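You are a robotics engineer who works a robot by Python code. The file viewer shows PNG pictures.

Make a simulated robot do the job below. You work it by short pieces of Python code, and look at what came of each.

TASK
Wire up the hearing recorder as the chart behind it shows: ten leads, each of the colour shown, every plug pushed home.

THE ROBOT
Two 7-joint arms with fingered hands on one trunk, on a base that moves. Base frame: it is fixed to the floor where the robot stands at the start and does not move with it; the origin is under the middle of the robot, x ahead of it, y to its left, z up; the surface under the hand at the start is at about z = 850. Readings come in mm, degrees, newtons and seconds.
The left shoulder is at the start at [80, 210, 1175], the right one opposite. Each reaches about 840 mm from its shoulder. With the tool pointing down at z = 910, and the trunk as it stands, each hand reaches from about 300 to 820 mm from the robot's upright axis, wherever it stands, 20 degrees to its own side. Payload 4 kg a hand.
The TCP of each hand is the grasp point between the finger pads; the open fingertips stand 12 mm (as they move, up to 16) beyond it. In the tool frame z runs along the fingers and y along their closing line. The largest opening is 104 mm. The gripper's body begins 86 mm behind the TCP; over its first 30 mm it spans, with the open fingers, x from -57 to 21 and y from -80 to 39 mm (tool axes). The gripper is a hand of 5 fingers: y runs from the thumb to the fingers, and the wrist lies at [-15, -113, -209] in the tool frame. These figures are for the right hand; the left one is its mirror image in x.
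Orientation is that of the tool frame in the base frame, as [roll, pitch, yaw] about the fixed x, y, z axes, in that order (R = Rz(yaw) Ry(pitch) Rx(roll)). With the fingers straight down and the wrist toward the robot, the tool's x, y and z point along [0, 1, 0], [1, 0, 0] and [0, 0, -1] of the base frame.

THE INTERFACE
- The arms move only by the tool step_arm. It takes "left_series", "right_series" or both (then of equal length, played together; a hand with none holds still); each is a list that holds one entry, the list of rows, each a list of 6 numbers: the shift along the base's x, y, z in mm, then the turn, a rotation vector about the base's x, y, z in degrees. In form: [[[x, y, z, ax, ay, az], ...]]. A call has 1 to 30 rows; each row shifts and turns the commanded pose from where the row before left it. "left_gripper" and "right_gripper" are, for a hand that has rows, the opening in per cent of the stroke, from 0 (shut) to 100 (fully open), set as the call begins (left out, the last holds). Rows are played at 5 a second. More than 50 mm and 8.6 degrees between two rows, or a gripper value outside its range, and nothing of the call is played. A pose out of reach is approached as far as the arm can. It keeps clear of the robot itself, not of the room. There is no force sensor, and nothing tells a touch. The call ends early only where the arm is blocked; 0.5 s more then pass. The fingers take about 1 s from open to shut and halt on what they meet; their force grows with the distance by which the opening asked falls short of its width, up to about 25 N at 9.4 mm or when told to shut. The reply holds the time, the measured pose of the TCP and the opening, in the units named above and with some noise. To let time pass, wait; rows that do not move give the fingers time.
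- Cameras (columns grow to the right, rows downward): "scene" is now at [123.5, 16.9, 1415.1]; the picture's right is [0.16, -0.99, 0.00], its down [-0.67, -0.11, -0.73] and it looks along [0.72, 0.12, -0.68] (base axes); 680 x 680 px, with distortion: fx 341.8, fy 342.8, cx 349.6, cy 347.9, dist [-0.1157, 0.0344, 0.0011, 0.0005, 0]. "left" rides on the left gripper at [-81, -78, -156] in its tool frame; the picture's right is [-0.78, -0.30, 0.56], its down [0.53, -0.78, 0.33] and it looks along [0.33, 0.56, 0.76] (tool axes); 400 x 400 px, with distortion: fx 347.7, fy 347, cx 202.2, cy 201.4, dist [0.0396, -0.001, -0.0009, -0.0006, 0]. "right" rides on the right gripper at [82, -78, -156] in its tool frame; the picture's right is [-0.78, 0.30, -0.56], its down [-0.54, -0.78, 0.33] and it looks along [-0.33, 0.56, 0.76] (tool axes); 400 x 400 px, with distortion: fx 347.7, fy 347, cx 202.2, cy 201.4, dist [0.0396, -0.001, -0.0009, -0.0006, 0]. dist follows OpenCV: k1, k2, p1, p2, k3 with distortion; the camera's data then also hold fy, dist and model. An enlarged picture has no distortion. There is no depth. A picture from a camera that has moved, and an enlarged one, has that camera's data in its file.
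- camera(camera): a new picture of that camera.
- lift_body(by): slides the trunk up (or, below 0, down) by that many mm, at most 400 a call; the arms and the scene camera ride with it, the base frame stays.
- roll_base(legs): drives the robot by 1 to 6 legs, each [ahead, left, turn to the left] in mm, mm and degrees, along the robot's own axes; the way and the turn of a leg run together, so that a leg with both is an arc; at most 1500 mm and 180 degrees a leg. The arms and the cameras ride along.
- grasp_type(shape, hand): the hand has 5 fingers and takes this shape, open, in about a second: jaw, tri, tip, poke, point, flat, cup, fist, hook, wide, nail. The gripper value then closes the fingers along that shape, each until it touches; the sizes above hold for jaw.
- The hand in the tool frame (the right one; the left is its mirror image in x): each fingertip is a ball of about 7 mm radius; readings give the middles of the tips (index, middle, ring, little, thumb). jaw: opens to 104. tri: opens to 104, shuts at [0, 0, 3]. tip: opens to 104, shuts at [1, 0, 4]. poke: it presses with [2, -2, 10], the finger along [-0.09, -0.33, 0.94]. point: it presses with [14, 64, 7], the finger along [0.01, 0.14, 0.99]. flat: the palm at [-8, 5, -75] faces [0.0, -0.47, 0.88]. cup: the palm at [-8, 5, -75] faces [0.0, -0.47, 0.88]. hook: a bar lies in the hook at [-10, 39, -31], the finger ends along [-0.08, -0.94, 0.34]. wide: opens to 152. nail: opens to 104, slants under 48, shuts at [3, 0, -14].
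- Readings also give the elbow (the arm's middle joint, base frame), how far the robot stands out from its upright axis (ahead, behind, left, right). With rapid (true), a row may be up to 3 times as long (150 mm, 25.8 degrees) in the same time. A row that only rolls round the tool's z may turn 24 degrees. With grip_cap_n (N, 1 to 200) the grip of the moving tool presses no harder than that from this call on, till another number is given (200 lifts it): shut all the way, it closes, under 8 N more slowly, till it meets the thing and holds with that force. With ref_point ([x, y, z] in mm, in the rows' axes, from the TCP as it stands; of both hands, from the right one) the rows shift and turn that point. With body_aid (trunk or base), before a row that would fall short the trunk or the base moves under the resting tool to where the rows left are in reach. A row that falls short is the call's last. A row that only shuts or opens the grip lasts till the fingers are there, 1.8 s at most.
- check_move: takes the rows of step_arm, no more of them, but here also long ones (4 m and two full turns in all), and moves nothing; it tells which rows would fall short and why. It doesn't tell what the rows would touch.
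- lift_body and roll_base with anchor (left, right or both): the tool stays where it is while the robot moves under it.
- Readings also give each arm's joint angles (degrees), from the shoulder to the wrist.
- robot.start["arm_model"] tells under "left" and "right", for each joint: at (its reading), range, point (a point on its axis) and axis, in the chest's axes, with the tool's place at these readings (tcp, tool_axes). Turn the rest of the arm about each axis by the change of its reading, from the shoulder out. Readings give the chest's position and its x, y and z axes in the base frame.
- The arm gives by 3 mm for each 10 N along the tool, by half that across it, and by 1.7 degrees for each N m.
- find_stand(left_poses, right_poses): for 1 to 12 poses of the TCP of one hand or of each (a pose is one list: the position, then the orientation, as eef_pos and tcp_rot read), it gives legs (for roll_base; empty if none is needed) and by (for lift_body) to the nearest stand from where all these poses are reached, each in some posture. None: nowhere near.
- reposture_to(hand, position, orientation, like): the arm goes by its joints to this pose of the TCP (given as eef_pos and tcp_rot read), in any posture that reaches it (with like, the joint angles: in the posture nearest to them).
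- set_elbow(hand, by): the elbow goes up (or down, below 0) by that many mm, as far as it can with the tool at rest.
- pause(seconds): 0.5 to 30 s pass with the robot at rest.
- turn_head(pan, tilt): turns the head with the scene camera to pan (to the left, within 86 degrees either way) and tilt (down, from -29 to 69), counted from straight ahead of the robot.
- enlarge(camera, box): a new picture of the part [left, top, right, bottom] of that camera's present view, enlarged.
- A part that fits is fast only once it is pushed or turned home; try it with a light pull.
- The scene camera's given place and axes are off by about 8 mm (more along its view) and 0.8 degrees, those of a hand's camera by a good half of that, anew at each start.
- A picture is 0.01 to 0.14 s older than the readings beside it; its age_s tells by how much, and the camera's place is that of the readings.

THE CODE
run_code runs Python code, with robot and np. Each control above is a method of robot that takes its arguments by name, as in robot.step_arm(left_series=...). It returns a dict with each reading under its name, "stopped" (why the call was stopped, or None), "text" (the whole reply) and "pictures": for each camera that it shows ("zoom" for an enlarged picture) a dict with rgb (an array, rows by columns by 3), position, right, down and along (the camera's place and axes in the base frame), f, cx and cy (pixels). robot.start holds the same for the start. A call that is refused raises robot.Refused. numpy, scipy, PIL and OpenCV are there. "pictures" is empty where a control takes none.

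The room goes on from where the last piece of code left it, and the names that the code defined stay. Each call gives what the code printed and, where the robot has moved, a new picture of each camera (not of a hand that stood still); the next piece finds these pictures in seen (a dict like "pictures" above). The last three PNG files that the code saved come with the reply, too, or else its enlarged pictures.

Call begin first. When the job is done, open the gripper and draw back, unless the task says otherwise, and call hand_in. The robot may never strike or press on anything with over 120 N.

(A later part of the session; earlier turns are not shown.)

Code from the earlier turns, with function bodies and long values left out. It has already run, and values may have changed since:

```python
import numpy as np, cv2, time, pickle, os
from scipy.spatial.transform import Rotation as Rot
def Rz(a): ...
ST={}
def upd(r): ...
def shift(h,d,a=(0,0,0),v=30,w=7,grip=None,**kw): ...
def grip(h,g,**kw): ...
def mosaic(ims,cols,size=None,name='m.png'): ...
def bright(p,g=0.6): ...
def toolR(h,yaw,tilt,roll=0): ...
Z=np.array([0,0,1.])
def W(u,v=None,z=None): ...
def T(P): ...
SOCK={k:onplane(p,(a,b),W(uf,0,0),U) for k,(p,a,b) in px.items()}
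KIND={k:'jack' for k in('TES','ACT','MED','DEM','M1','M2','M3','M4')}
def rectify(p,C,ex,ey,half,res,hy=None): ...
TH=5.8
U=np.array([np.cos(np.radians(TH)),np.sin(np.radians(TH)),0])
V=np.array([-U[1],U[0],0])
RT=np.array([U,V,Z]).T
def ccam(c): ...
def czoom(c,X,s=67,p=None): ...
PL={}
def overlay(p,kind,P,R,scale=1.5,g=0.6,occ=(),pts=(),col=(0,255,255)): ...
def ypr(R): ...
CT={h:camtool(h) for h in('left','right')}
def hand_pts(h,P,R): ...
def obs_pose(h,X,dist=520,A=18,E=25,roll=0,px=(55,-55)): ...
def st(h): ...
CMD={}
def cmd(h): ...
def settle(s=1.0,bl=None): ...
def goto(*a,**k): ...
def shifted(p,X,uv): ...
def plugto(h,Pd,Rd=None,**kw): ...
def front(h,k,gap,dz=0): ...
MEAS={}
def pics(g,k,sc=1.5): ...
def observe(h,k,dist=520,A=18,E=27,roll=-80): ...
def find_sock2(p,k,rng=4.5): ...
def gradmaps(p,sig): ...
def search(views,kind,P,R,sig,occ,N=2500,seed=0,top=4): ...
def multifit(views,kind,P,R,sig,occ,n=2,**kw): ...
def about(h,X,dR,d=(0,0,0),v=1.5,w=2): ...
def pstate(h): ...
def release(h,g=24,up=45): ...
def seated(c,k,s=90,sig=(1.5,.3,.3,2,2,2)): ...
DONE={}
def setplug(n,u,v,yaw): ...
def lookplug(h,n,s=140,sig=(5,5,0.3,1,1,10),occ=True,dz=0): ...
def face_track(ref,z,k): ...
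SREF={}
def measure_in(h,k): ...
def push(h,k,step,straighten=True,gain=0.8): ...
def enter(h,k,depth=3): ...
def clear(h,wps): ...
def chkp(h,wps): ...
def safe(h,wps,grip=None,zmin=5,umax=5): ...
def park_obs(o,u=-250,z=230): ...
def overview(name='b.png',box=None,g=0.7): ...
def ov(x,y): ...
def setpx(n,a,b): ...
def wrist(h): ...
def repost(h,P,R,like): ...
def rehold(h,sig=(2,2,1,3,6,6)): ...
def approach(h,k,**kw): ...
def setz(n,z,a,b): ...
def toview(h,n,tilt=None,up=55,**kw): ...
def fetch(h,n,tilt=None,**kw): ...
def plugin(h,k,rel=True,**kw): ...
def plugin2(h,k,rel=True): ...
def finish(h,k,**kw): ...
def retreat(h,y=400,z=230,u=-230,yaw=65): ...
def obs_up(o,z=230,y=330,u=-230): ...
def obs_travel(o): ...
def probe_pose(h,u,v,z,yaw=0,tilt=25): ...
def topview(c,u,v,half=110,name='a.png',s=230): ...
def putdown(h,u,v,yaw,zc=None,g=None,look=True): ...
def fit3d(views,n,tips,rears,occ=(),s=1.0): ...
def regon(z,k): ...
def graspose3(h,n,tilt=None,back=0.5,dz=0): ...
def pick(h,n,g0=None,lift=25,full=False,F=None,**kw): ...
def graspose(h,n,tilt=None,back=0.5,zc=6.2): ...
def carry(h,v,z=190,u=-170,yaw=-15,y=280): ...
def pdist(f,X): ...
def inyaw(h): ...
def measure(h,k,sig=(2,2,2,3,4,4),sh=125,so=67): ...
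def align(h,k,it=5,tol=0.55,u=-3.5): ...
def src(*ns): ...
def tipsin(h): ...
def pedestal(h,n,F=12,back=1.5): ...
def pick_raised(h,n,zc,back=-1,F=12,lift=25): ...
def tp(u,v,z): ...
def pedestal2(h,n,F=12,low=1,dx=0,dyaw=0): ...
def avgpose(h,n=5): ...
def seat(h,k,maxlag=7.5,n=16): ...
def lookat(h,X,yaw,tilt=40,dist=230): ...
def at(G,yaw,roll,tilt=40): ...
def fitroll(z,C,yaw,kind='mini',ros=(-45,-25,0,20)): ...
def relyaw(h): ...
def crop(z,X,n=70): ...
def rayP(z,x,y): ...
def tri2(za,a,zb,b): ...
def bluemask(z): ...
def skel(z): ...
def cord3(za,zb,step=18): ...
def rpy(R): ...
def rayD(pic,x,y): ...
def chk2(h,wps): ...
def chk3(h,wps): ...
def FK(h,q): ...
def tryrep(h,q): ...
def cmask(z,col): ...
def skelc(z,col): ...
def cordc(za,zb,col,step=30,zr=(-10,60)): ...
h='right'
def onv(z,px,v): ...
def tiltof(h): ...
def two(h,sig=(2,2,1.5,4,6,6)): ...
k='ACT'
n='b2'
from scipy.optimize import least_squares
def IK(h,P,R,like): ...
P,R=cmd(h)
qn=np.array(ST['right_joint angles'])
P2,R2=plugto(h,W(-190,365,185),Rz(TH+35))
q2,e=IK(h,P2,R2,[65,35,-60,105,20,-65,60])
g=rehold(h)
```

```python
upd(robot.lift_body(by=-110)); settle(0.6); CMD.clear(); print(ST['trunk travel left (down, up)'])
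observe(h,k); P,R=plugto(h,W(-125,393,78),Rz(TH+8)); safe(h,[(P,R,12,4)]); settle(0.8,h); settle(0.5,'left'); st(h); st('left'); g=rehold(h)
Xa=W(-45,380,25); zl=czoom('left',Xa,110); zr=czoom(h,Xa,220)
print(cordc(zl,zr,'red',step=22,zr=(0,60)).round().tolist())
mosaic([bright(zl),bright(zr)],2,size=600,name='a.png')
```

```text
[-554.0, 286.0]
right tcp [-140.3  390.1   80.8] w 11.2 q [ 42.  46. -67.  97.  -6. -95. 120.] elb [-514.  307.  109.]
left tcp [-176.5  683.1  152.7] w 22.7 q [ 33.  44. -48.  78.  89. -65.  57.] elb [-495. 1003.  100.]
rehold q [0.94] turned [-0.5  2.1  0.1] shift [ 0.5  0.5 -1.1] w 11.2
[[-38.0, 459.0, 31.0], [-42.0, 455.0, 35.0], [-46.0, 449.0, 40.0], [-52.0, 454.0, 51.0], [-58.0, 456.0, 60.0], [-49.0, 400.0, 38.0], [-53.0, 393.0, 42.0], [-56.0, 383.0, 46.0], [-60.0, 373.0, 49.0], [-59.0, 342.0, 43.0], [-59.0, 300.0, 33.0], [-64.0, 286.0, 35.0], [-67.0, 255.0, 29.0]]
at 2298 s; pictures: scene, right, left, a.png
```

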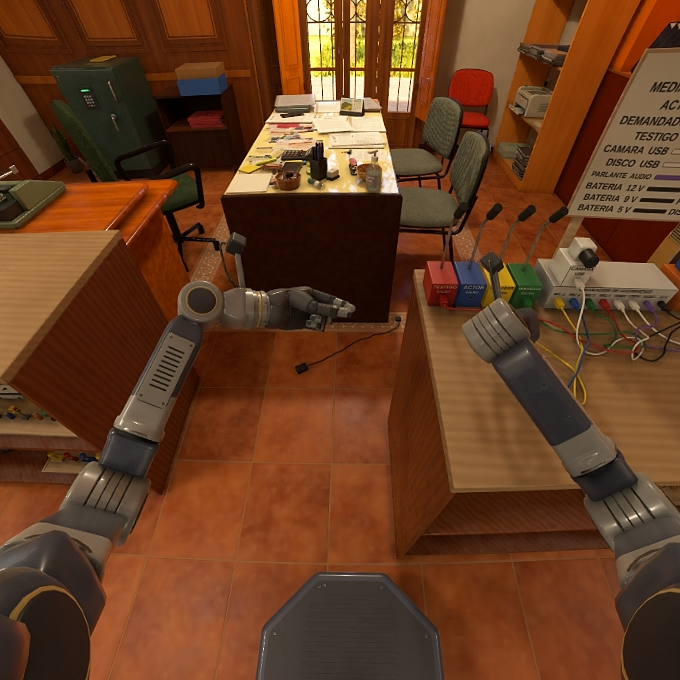

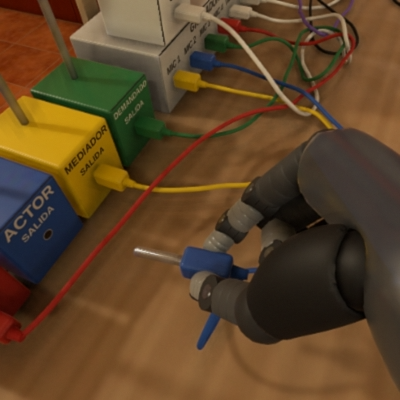

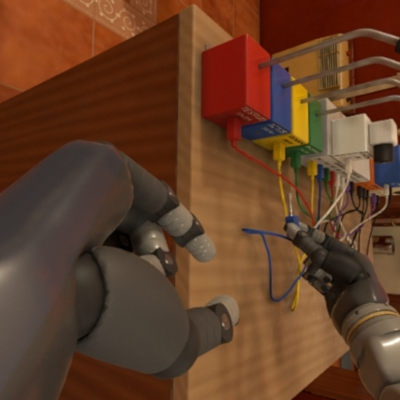

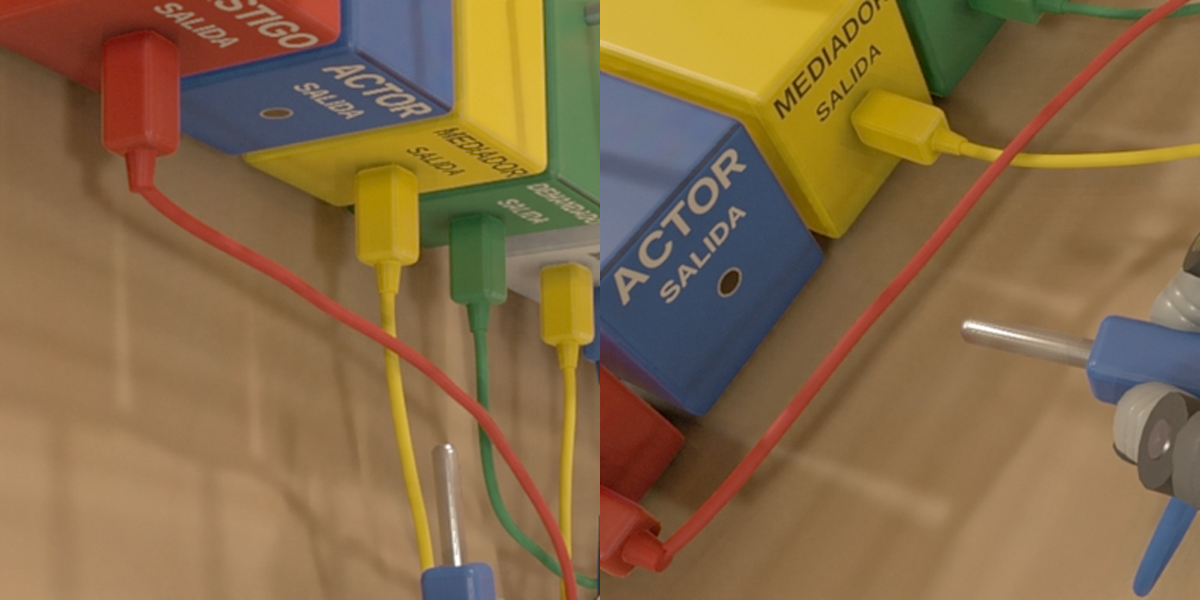

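```python
P,R=plugto(h,front(h,k,25,30)); safe(h,[(P,R,12,4)]); settle(0.6,h); g=rehold(h)
P1,R=plugto(h,front(h,k,7,22)); P2,_=plugto(h,front(h,k,6.5,0)); safe(h,[(P1,R,6,4),(P2,R,4,4)],umax=12); settle(0.9,h); st(h)
g=measure(h,k,sig=(2.5,2.5,2.5,3,4,4)); ims=pics(MEAS[h],k,1.3); ims.append(bright(czoom('left',Xa,100))); mosaic(ims,3,size=520,name='a.png')
```

```text
rehold q [0.91] turned [-0.2 -1.6  0.8] shift [-0.4  0.3  0.4] w 11.2
right tcp [-53.2 391.1  32.3] w 11.2 q [ 24.  53. -61.  66.  -6. -86. 133.] elb [-450.  348.  140.]
tip [-6.66 -2.38  0.05] ypr [0.3 0.1 0. ] q [0.86 0.91] | side 0.90 hold 0.92 [-0.1  2.6]
at 2304 s; pictures: scene, right, a.png
```

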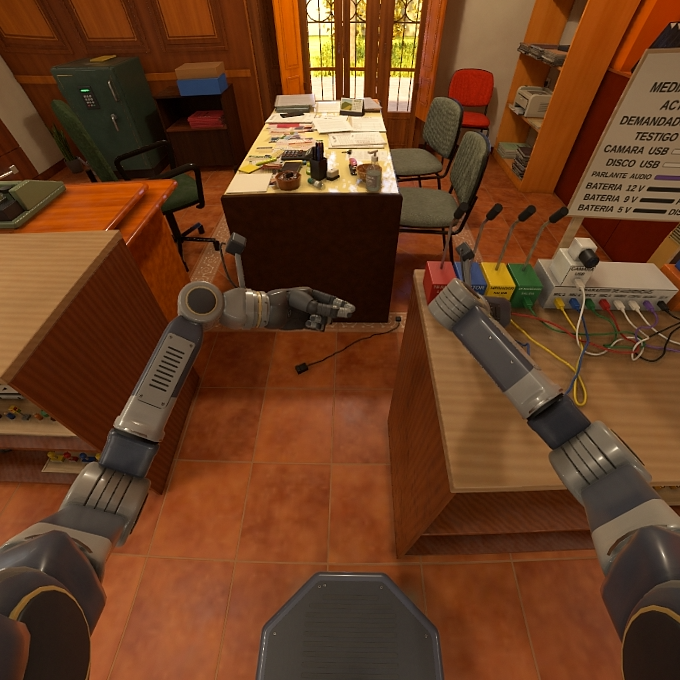

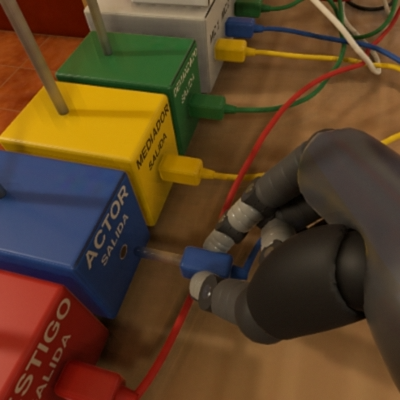

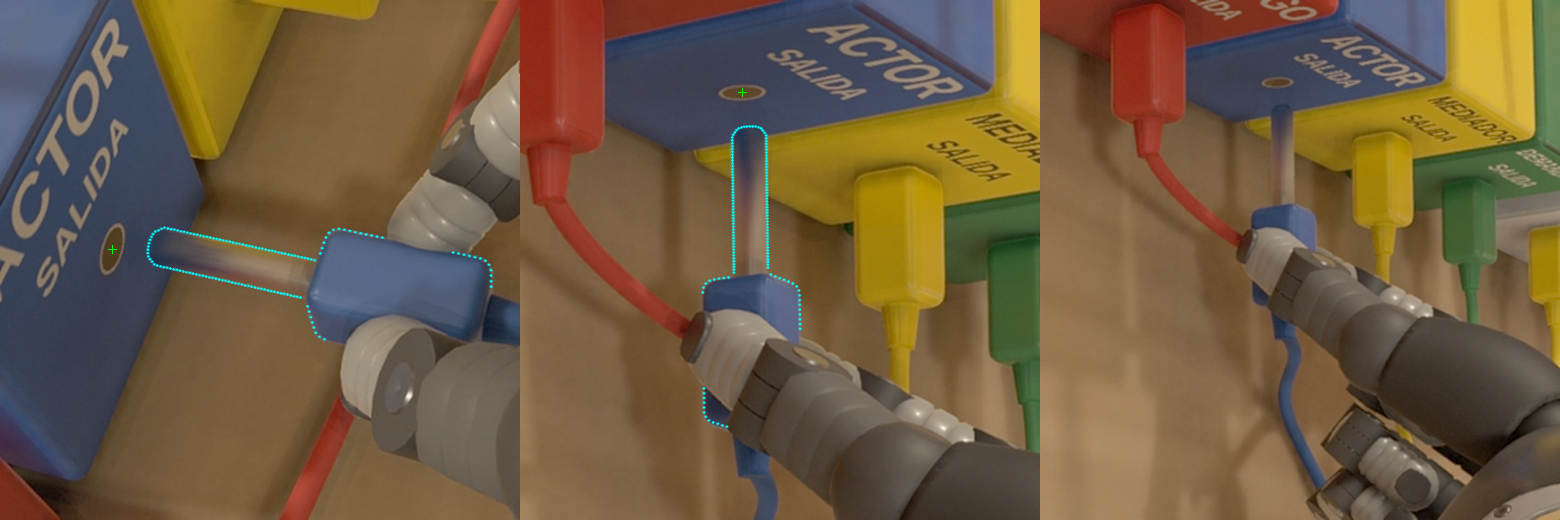

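```python
ok=plugin2(h,k,rel=False); print(ok)
```

```text
tip [-6.77 -2.41  0.02] ypr [ 0.2 -0.   0.4] q [0.81 0.91] | side 0.90 hold 0.91 [-0.1  2.6] 
tip [-2.89  0.55 -0.11] ypr [ 0.1 -0.   0. ] q [0.88 0.85] | side 0.88 hold 0.82 [0.1 2.7] 
 gap 27.11 off [-0.3 -0.4] ypr [-0.1 -0.8  0.6] q [1.   0.94] trk 0.87 lag [-0.6  1.2 -0.5] thx -0.5 
 gap 22.89 off [ 0.  -0.3] ypr [-0.3 -0.3  1.2] q [1.   0.95] trk 0.88 lag [ 0.9  1.1 -1. ] thx 0.6 
 gap 19.22 off [ 0.1 -0.4] ypr [ 0.3 -0.2  0.5] q [0.96 0.96] trk 0.86 lag [-2.6  0.5 -0. ] thx -0.6 
 gap 13.04 off [-0.1 -0.3] ypr [-0.  -0.7  1.3] q [0.99 0.88] trk 0.88 lag [-1.5  1.   0.4] thx 0.5 
 gap 11.32 off [0.1 0.1] ypr [-0.1 -0.5  0.8] q [0.96 0.92] trk 0.97 lag [-3.6  2.9  1.4] thx 0.5 
 gap 4.82 off [-0.   0.4] ypr [ 0.  -0.1  2.2] q [0.88 0.89] trk 0.95 lag [-3.4 -1.2 -0.5] thx 0.0 
 gap 0.34 off [-0.   0.3] ypr [2.1 0.5 2. ] q [0.87 0.95] trk 0.95 lag [-2.4  0.6  1.3] thx 0.0 
 gap 0.11 off [-0.1  0.2] ypr [1.7 0.2 1.5] q [0.79 0.97] trk 0.94 lag [-4.3  1.4  1.4] thx 0.1 
home
True
at 2319 s; pictures: scene, right, a.png
```

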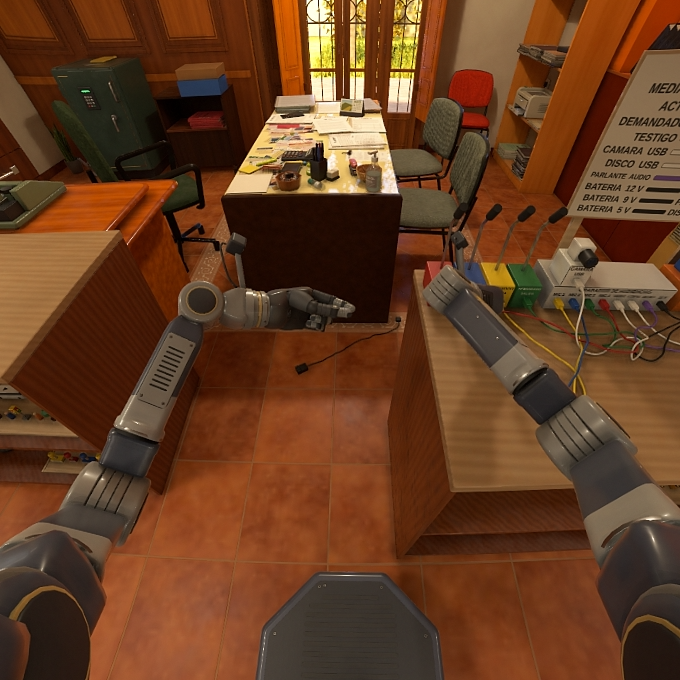

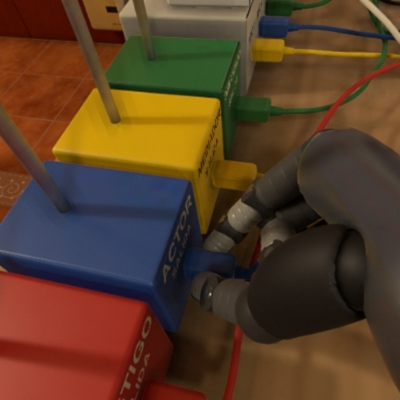

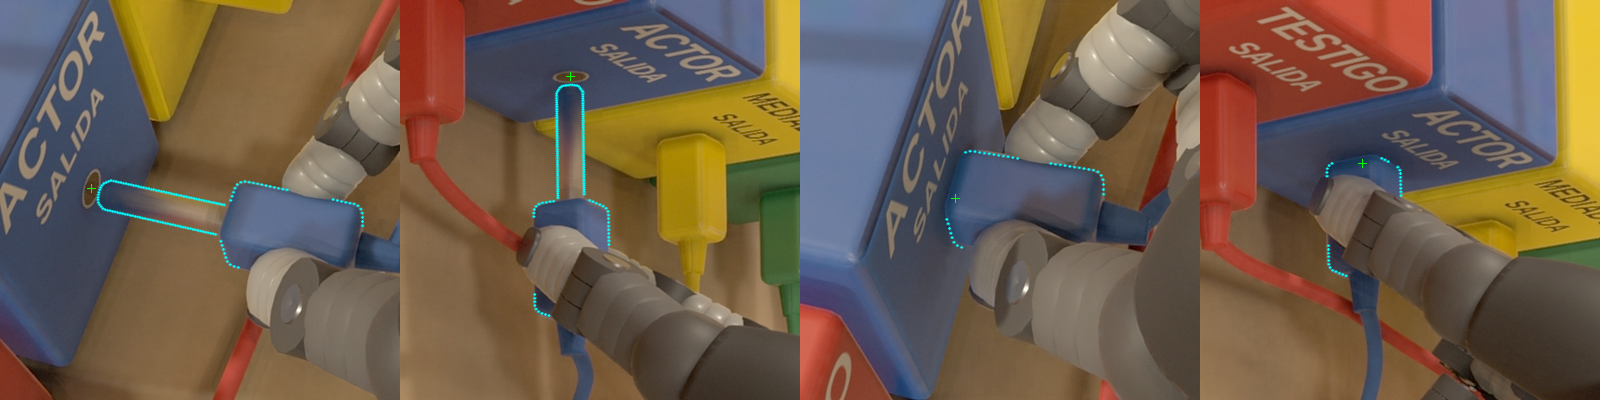

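```python
g=push(h,k,1.5,gain=0.6)
Pa,_=avgpose(h,3); lag=(Pa-cmd(h)[0])@U; shift(h,U*(lag-2.2),v=2); settle(0.7); g=measure_in(h,k)
if g['gap']<0.9:
    shift(h,U*1.0,v=1); settle(0.5); finish(h,k); retreat(h); settle(0.6)
print(DONE,len(DONE)); print(KIND); print(list(SREF))
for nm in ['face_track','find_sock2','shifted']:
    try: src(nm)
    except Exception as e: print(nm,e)
```

```text
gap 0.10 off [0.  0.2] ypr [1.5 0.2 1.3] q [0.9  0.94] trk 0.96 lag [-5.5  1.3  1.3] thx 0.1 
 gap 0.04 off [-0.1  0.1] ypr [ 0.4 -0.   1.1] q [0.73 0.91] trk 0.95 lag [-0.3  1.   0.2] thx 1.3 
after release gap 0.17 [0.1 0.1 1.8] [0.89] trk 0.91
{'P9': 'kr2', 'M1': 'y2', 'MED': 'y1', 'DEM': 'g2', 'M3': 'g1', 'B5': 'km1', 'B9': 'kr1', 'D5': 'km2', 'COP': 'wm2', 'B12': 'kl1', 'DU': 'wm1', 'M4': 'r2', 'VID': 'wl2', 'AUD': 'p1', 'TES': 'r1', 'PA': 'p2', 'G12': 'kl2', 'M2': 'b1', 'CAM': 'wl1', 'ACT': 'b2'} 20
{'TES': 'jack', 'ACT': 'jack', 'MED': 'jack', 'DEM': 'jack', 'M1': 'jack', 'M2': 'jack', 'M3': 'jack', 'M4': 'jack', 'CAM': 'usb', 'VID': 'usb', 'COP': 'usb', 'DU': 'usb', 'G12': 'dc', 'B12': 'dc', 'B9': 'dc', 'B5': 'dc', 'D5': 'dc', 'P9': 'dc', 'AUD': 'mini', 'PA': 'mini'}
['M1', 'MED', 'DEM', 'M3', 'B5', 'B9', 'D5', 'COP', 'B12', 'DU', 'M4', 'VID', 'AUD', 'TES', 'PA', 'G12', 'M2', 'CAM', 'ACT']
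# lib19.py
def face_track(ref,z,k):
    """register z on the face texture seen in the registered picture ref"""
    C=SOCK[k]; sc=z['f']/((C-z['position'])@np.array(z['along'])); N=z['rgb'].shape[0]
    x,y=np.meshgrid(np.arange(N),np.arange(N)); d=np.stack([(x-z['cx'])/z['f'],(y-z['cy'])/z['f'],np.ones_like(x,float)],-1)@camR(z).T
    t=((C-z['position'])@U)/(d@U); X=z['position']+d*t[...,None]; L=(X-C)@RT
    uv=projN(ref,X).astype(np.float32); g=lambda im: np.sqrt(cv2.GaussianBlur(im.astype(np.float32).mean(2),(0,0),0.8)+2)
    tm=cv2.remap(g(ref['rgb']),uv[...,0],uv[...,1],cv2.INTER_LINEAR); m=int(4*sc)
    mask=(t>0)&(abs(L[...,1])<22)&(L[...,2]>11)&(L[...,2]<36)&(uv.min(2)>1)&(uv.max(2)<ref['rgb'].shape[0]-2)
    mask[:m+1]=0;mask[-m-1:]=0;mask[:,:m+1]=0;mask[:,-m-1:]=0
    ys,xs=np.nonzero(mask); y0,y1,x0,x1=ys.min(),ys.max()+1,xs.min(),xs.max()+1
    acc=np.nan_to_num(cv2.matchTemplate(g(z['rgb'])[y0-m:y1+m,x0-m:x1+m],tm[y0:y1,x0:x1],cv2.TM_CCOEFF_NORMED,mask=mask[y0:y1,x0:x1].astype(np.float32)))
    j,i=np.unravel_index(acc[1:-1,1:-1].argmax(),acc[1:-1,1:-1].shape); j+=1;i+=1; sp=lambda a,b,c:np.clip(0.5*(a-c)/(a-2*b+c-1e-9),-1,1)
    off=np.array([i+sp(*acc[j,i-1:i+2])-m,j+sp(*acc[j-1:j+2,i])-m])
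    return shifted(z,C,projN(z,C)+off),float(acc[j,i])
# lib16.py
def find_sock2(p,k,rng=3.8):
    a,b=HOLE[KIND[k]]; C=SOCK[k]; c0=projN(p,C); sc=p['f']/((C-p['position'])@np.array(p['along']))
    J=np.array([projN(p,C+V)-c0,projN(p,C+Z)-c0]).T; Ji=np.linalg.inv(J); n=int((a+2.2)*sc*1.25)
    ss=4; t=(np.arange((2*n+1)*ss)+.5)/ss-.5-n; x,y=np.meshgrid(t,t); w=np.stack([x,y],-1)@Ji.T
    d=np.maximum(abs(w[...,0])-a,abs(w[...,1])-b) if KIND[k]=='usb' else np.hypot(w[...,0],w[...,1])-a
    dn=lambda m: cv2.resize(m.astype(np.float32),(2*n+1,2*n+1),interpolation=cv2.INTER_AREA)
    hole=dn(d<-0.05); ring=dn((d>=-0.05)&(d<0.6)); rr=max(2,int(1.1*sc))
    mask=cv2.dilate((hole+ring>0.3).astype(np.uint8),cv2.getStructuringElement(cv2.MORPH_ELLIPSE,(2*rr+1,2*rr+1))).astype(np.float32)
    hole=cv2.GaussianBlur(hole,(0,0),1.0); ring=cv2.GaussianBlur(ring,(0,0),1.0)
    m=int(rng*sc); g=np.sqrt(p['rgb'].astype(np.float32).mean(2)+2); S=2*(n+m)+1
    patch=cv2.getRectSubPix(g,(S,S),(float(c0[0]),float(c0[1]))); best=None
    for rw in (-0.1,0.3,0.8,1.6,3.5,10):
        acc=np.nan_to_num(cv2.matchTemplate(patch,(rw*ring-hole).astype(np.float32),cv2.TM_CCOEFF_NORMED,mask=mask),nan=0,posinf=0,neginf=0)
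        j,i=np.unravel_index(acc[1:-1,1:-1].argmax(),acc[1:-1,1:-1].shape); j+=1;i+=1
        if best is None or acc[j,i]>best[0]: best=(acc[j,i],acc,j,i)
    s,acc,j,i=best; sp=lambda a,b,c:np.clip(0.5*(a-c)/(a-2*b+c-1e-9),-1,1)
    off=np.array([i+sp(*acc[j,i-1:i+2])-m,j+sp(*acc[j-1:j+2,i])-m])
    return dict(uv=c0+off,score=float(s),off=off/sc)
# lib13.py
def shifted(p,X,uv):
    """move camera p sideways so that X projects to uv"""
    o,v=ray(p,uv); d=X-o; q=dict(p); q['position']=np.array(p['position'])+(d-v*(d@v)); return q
at 2333 s; pictures: scene, right, 4759_zoom.png, 4761_zoom.png, 4770_zoom.png
```

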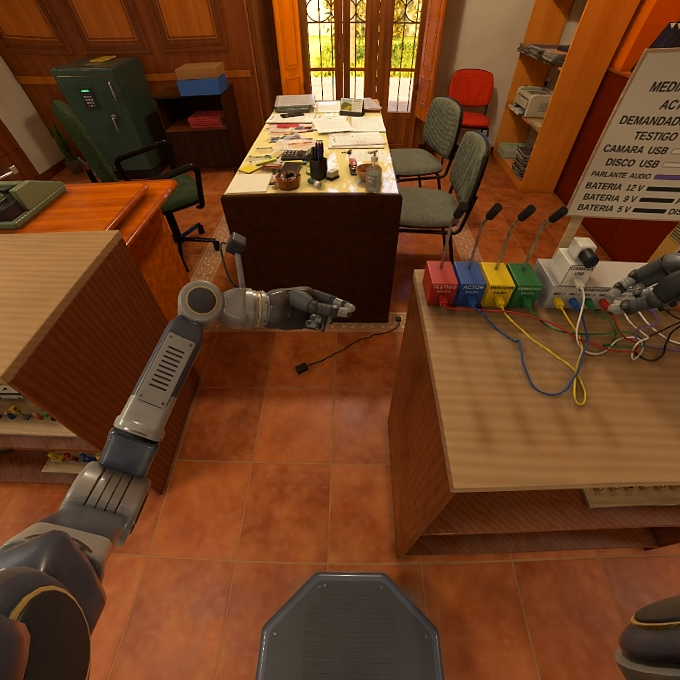

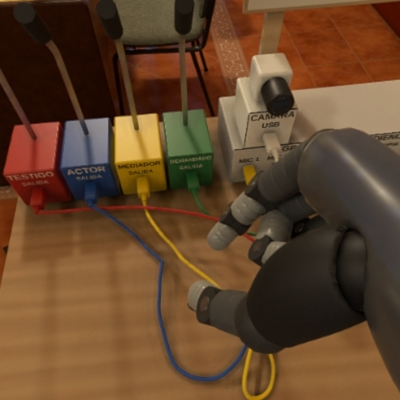

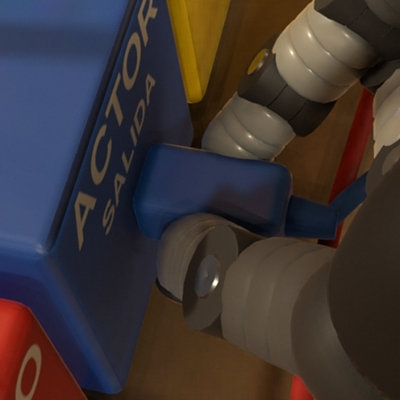

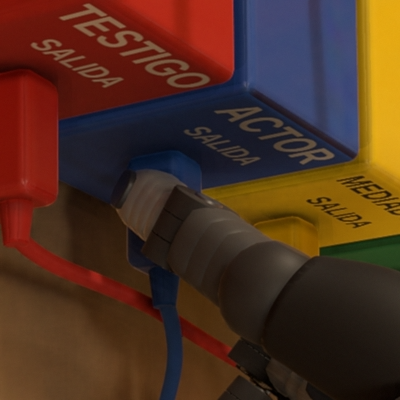

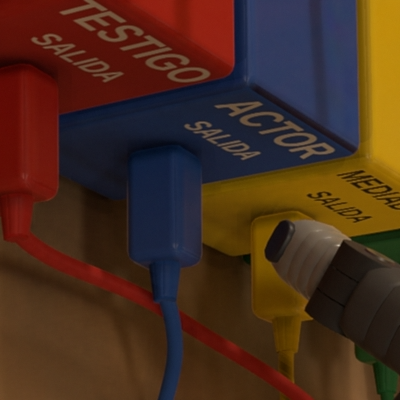

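```python
FIN={}; FIMG={}
def gapcheck(k):
    P,R=obs_pose('left',SOCK[k]-15*U,520,18,27,-80); safe('left',[(P,R,30,7)]); settle(0.7,'left')
    zs=czoom('left',SOCK[k]-12*U+6*Z,67); kk=k if k in SREF else 'PA'
    zs,s=face_track(SREF[kk],zs,kk); g=multifit([zs],KIND[k],SOCK[k],RT,(1.5,.2,.4,4,2,2),[])
    FIN[k]=-T(g['P'])[0]; print(k,'gap %.2f'%FIN[k],ypr(g['R']).round(1),g['q'],'trk %.2f'%s,'ref side',round((SREF[kk]['position']-SOCK[kk])@V))
    im=overlay(zs,KIND[k],g['P'],g['R'],1.0); im=np.ascontiguousarray(im); cv2.putText(im,'%s %.2f'%(k,FIN[k]),(5,390),0,0.8,(0,255,255),2); FIMG[k]=im
for k in ('TES','ACT','MED'): gapcheck(k)
obs_travel('left'); goto(-738,480)
for k in ('DEM','M1','CAM','M2'): gapcheck(k)
mosaic([FIMG[k] for k in FIMG],4,size=400,name='a.png')
```

```text
TES gap 0.13 [ 0.  -0.4  0.5] [1.] trk 0.96 ref side 437
ACT gap 0.17 [0.  0.1 1.8] [0.95] trk 0.95 ref side 441
MED gap 0.58 [ 0.2 -0.3 -2.1] [0.79] trk 0.85 ref side -438
base [-734.28  482.8    -0.3 ]
DEM gap 0.62 [0.5 0.1 1.8] [0.86] trk 0.95 ref side -433
M1 gap 0.92 [-0.3  0.7 -0. ] [0.68] trk 0.86 ref side -436
CAM gap 1.17 [-0.9  1.5  5.5] [0.8] trk 0.96 ref side 438
M2 gap 0.41 [-0.4 -0.1  2.6] [0.85] trk 0.91 ref side 439
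at 2351 s; pictures: scene, right, left, a.png
```

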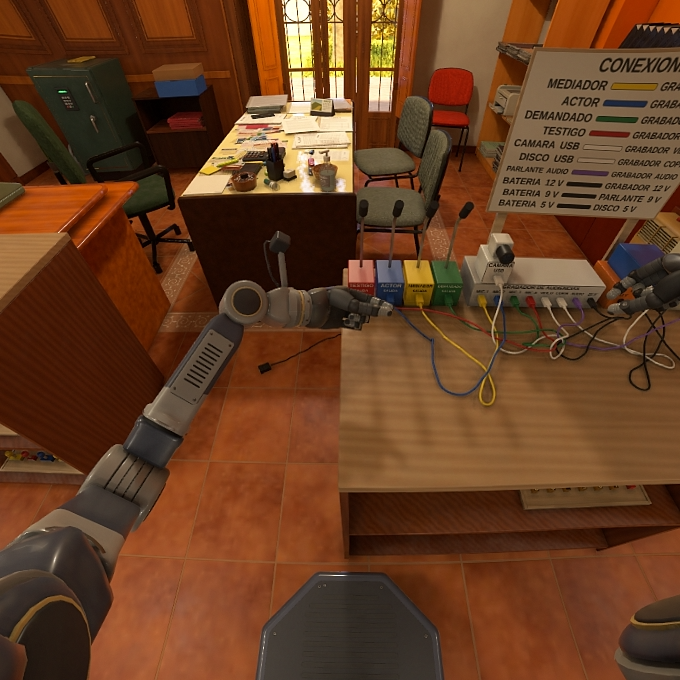

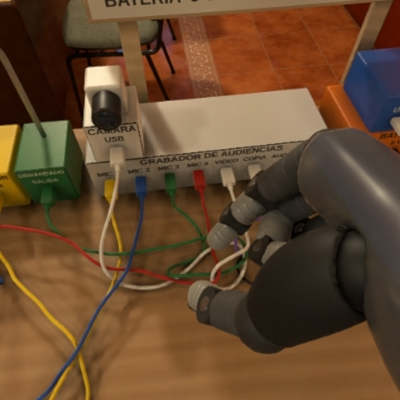

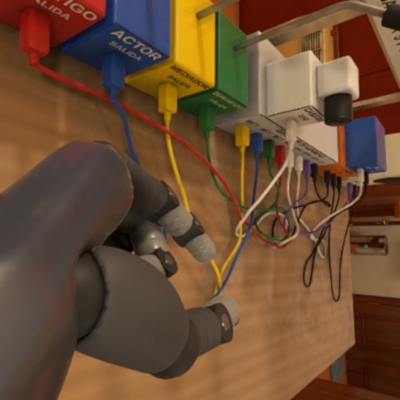

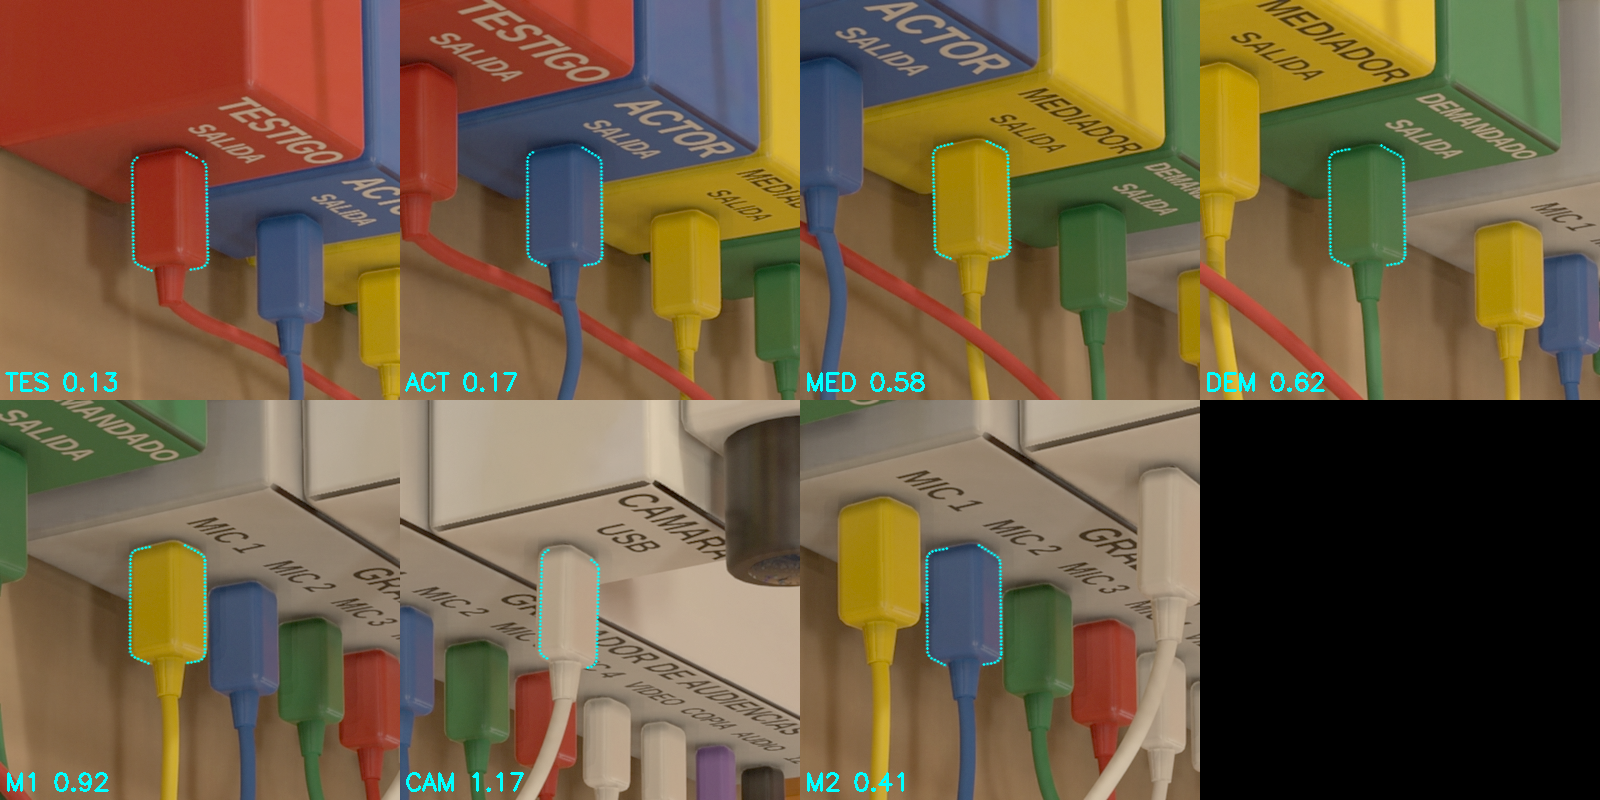

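```python
def slitpose(k,E=52,dist=440,A=0.7): return obs_pose('left',SOCK[k],dist,A,E,-80)
obs_travel('left')
for k in ('CAM','M1','DEM'):
    P,R=slitpose(k); hp,r=hand_pts('left',P,R); t=T(hp); print(k,T(P).round(),'cam',t[10].round(),'low',(t[:,2]-r).min().round(),'umax rest',np.delete(t[:,0]+r,[10]).max().round(),chk3('left',[(P,R)]))
```

```text
CAM [-66. 347. 278.] cam [ -4. 427. 448.] low 241.0 umax rest 9.0 left hand would fall short: row 7 (row 7: joint 4 at its end (1 is at the shoulder); short by 31.0 mm and 3.0 degrees; no clear posture reaches the la
M1 [-66. 368. 216.] cam [ -4. 447. 386.] low 180.0 umax rest 10.0 left hand would fall short: row 6 (row 6: joint 4 at its end (1 is at the shoulder); short by 20.0 mm and 2.0 degrees; no clear posture reaches the la
DEM [-66. 448. 216.] cam [ -4. 528. 386.] low 180.0 umax rest 10.0 left hand would fall short: row 5 (row 5: joint 4 at its end (1 is at the shoulder); short by 8.0 mm and 1.0 degrees; no clear posture reaches the las
at 2353 s; pictures: scene, left
```

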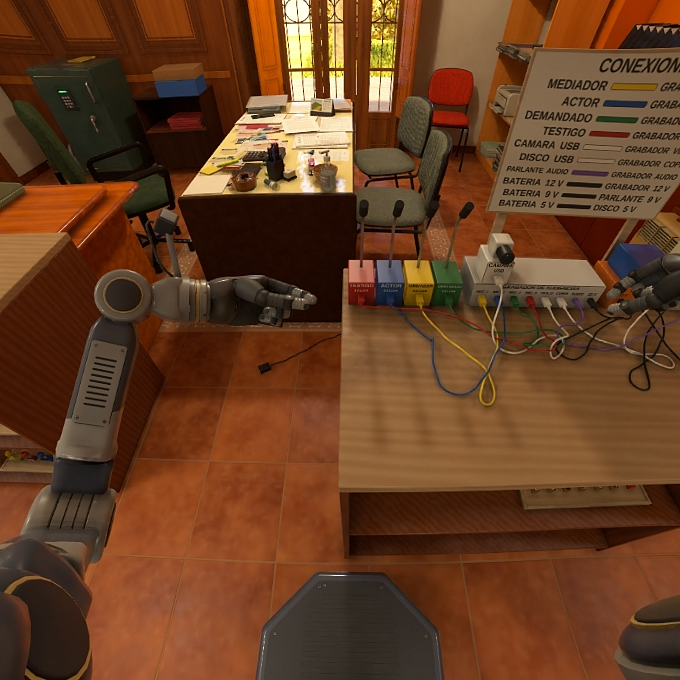

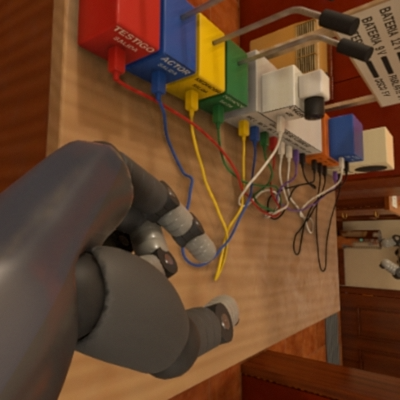

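```python
h='right'
def toppose(v,u=-5,z=335,yaw=15,tilt=14):
    R=toolR(h,TH+yaw,tilt); return W(u,v,z)-R@CT[h][0],R
P,R=toppose(230); hp,r=hand_pts(h,P,R); print(np.c_[T(hp),r].round())
Rc=R@CT[h][1]
for k in ('DEM','M1','CAM','M2','M3','M4','VID','COP'):
    d=(SOCK[k]-W(-5,230,335))@Rc; print(k,(200+347*d[:2]/d[2]).round())
q=np.array([20,60,-50,2,0,-90,110.]); pts=FK(h,q)[2]; print('max reach',np.linalg.norm(pts[5]-pts[1]).round(),T(pts[1]).round())
for u_ in (-5,-12,-20): print(u_,chk3(h,[(W(-150,180,170),toolR(h,TH+25,25)),toppose(230,u_)]))
```

```text
[[ -28.  139.  161.   14.]
 [ -30.  113.  193.   12.]
 [ -31.  103.  228.   14.]
 [ -46.  171.  198.   12.]
 [ -56.  184.  243.   22.]
 [ -71.  102.  198.   12.]
 [ -86.  108.  231.   16.]
 [ -67.  139.  248.   40.]
 [ -86.  176.  286.   42.]
 [-121.  231.  363.   55.]
 [  -6.  226.  340.   32.]
 [ -49.  222.  340.   20.]]
DEM [ 19. 426.]
M1 [ 99. 325.]
CAM [128. 286.]
M2 [130. 286.]
M3 [156. 253.]
M4 [179. 224.]
VID [199. 198.]
COP [217. 176.]
max reach 599.0 [-660.  272.  325.]
-5 every row is in reach
-12 every row is in reach
-20 every row is in reach
at 2353 s; pictures: scene
```

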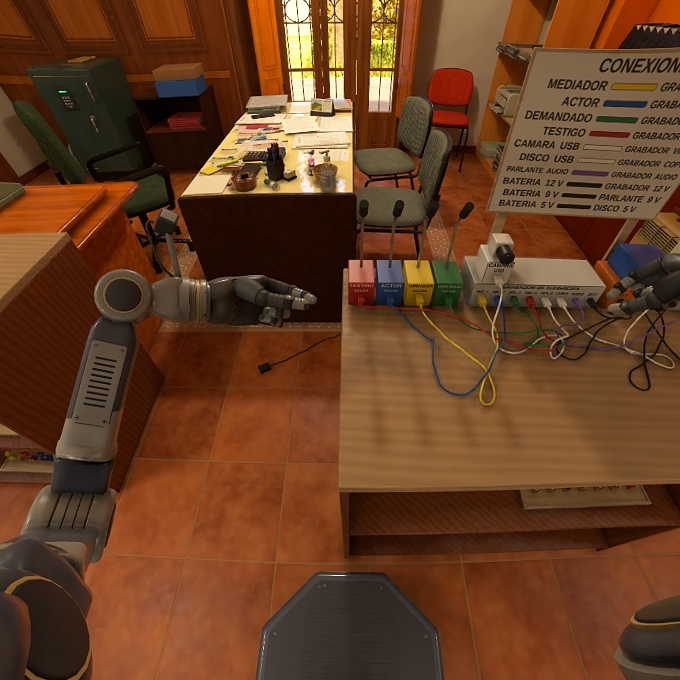

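```python
grip(h,20)
P,R=toppose(320,-5,375); safe(h,[(P-U*110-V*40,toolR(h,TH+25,22),25,6),(P-U*30,R,15,5),(P,R,8,4)],zmin=150,umax=35); settle(1.0,h); st(h)
def slit(k,s=67):
    z=czoom(h,SOCK[k]-6*U,s); im=rectify(z,SOCK[k]-8*U,-V,-U,22,0.11); im=np.ascontiguousarray(bright(im,0.6)); cv2.putText(im,k,(5,im.shape[0]-8),0,0.8,(0,255,255),2); return im
print(T(ccam(h)['position']).round())
mosaic([slit(k) for k in ('DEM','M1','CAM','M2','M3','M4','VID','COP')],4,size=400,name='a.png')
```

```text
right tcp [-27.9 229.4 205.3] w 21.6 q [ 14.  89. -62.  44.  29. -99.  96.] elb [-373.  183.  306.]
[ -3. 321. 374.]
at 2359 s; pictures: scene, right, a.png
```

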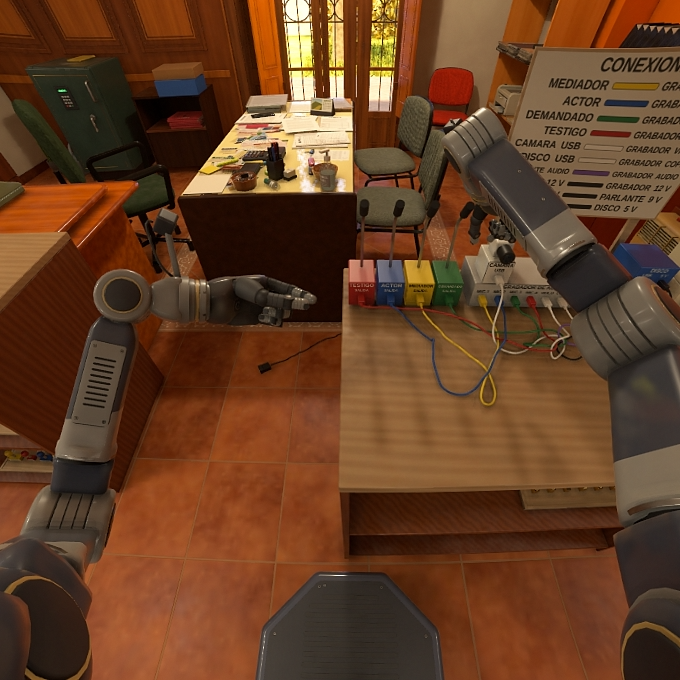

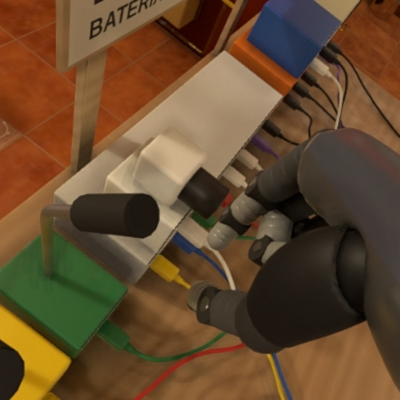

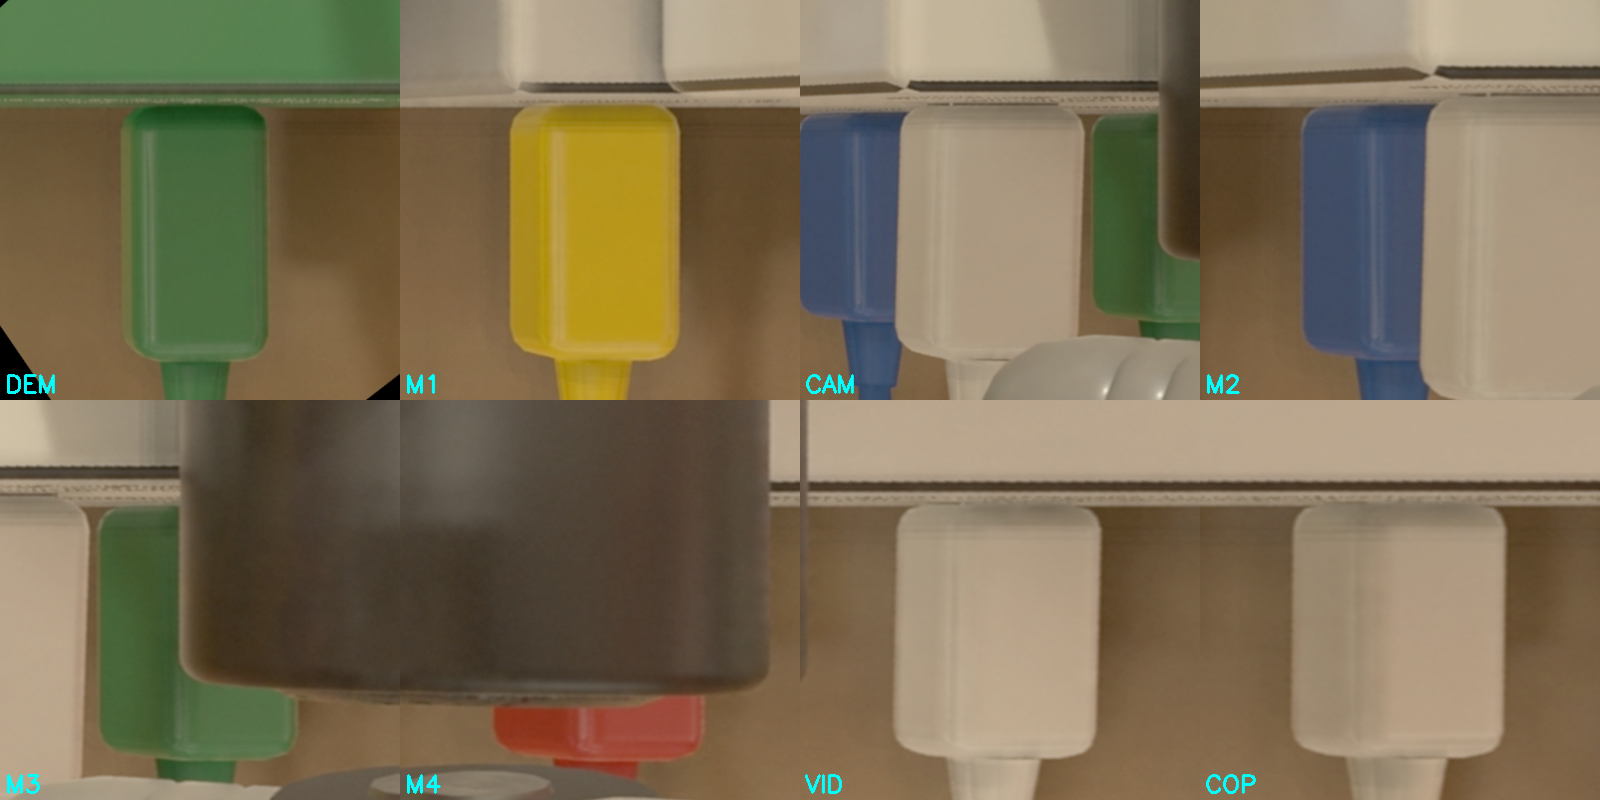

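```python
def back():
    P,R=cmd(h); safe(h,[(P-U*120,None,20,5)],zmin=150,umax=35)
def station(vb,vc,ks):
    back(); 
    if vb is not None: goto(-738,vb)
    P,R=toppose(vc,-5,375); safe(h,[(P-U*100,R,25,6),(P-U*25,R,15,5),(P,R,8,4)],zmin=150,umax=35); settle(1.0,h); print(T(ccam(h)['position']).round()); return [slit(k) for k in ks]
ims=station(300,125,['M3','M4','VID','AUD','G12'])
ims+=station(100,-70,['B12','DU','B9','D5','B5'])
mosaic(ims,5,size=320,name='a.png')
```

```text
base [-738.85  310.08   -0.1 ]
[ -4. 124. 372.]
base [-742.21   94.92   -0.4 ]
[ -5. -71. 373.]
at 2376 s; pictures: scene, right, left, a.png
```

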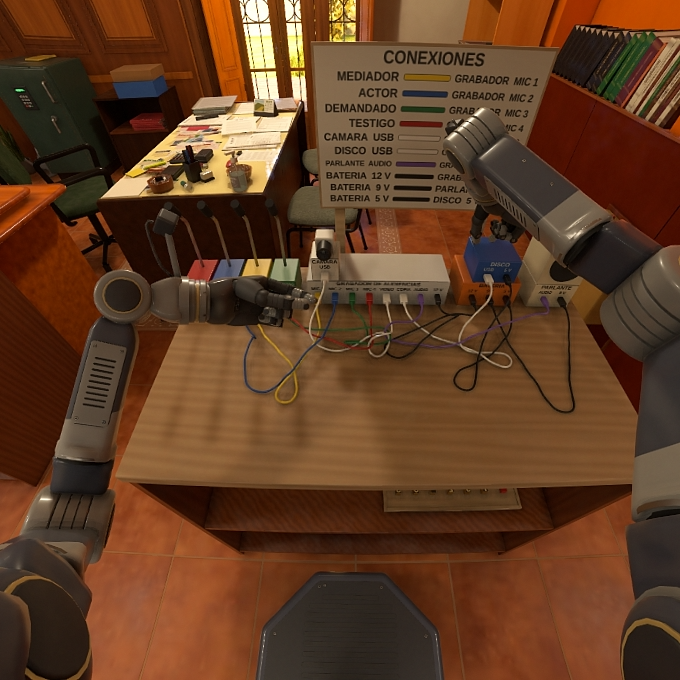

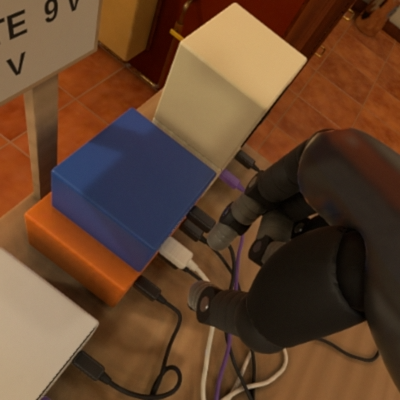

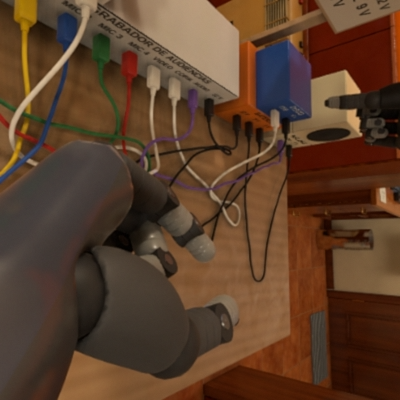

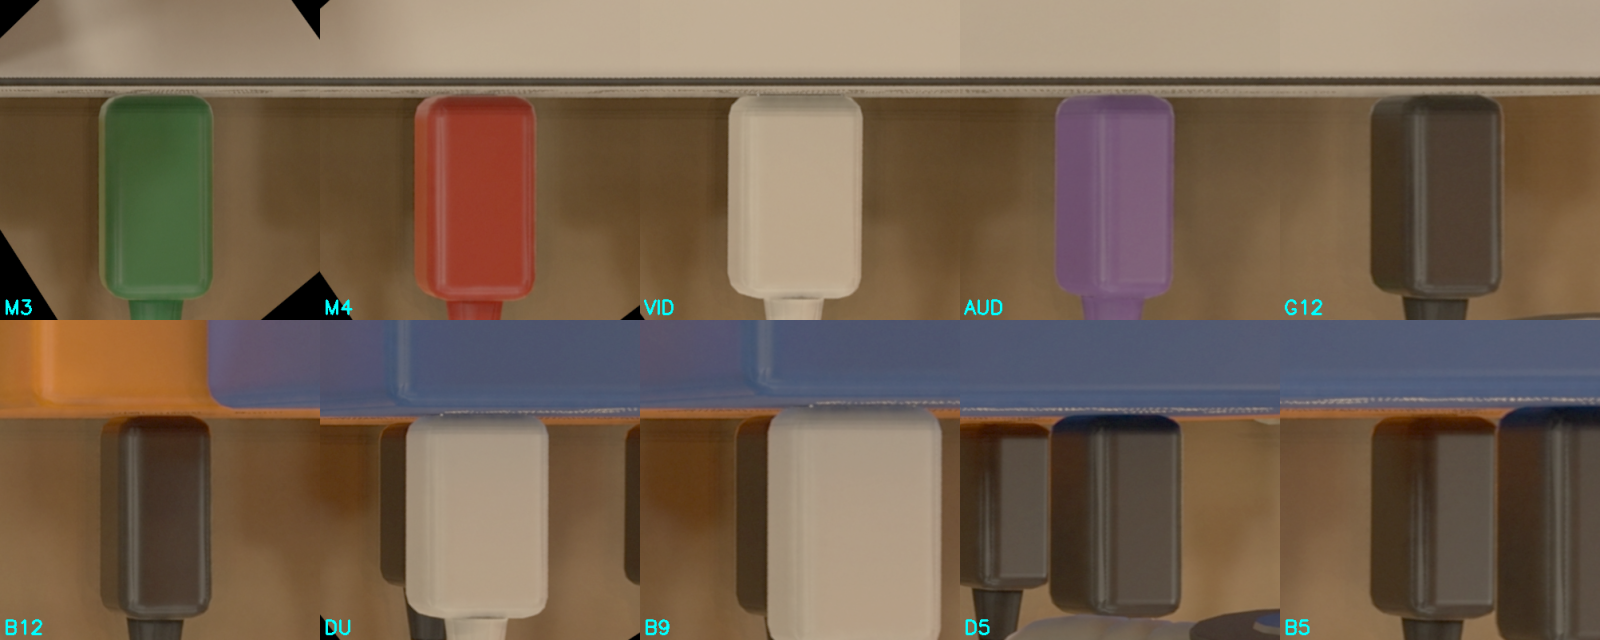

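```python
ims=station(-20,-235,['PA','P9'])
back(); P,R=toppose(-185,-5,375); safe(h,[(P-U*100,R,25,6),(P-U*25,R,15,5),(P,R,8,4)],zmin=150,umax=35); settle(1.0,h); ims.append(slit('B9'))
back(); mosaic(ims,3,size=400,name='a.png')
```

```text
base [-738.01  -20.      0.2 ]
[  -3. -235.  374.]
at 2392 s; pictures: scene, right, left, a.png
```

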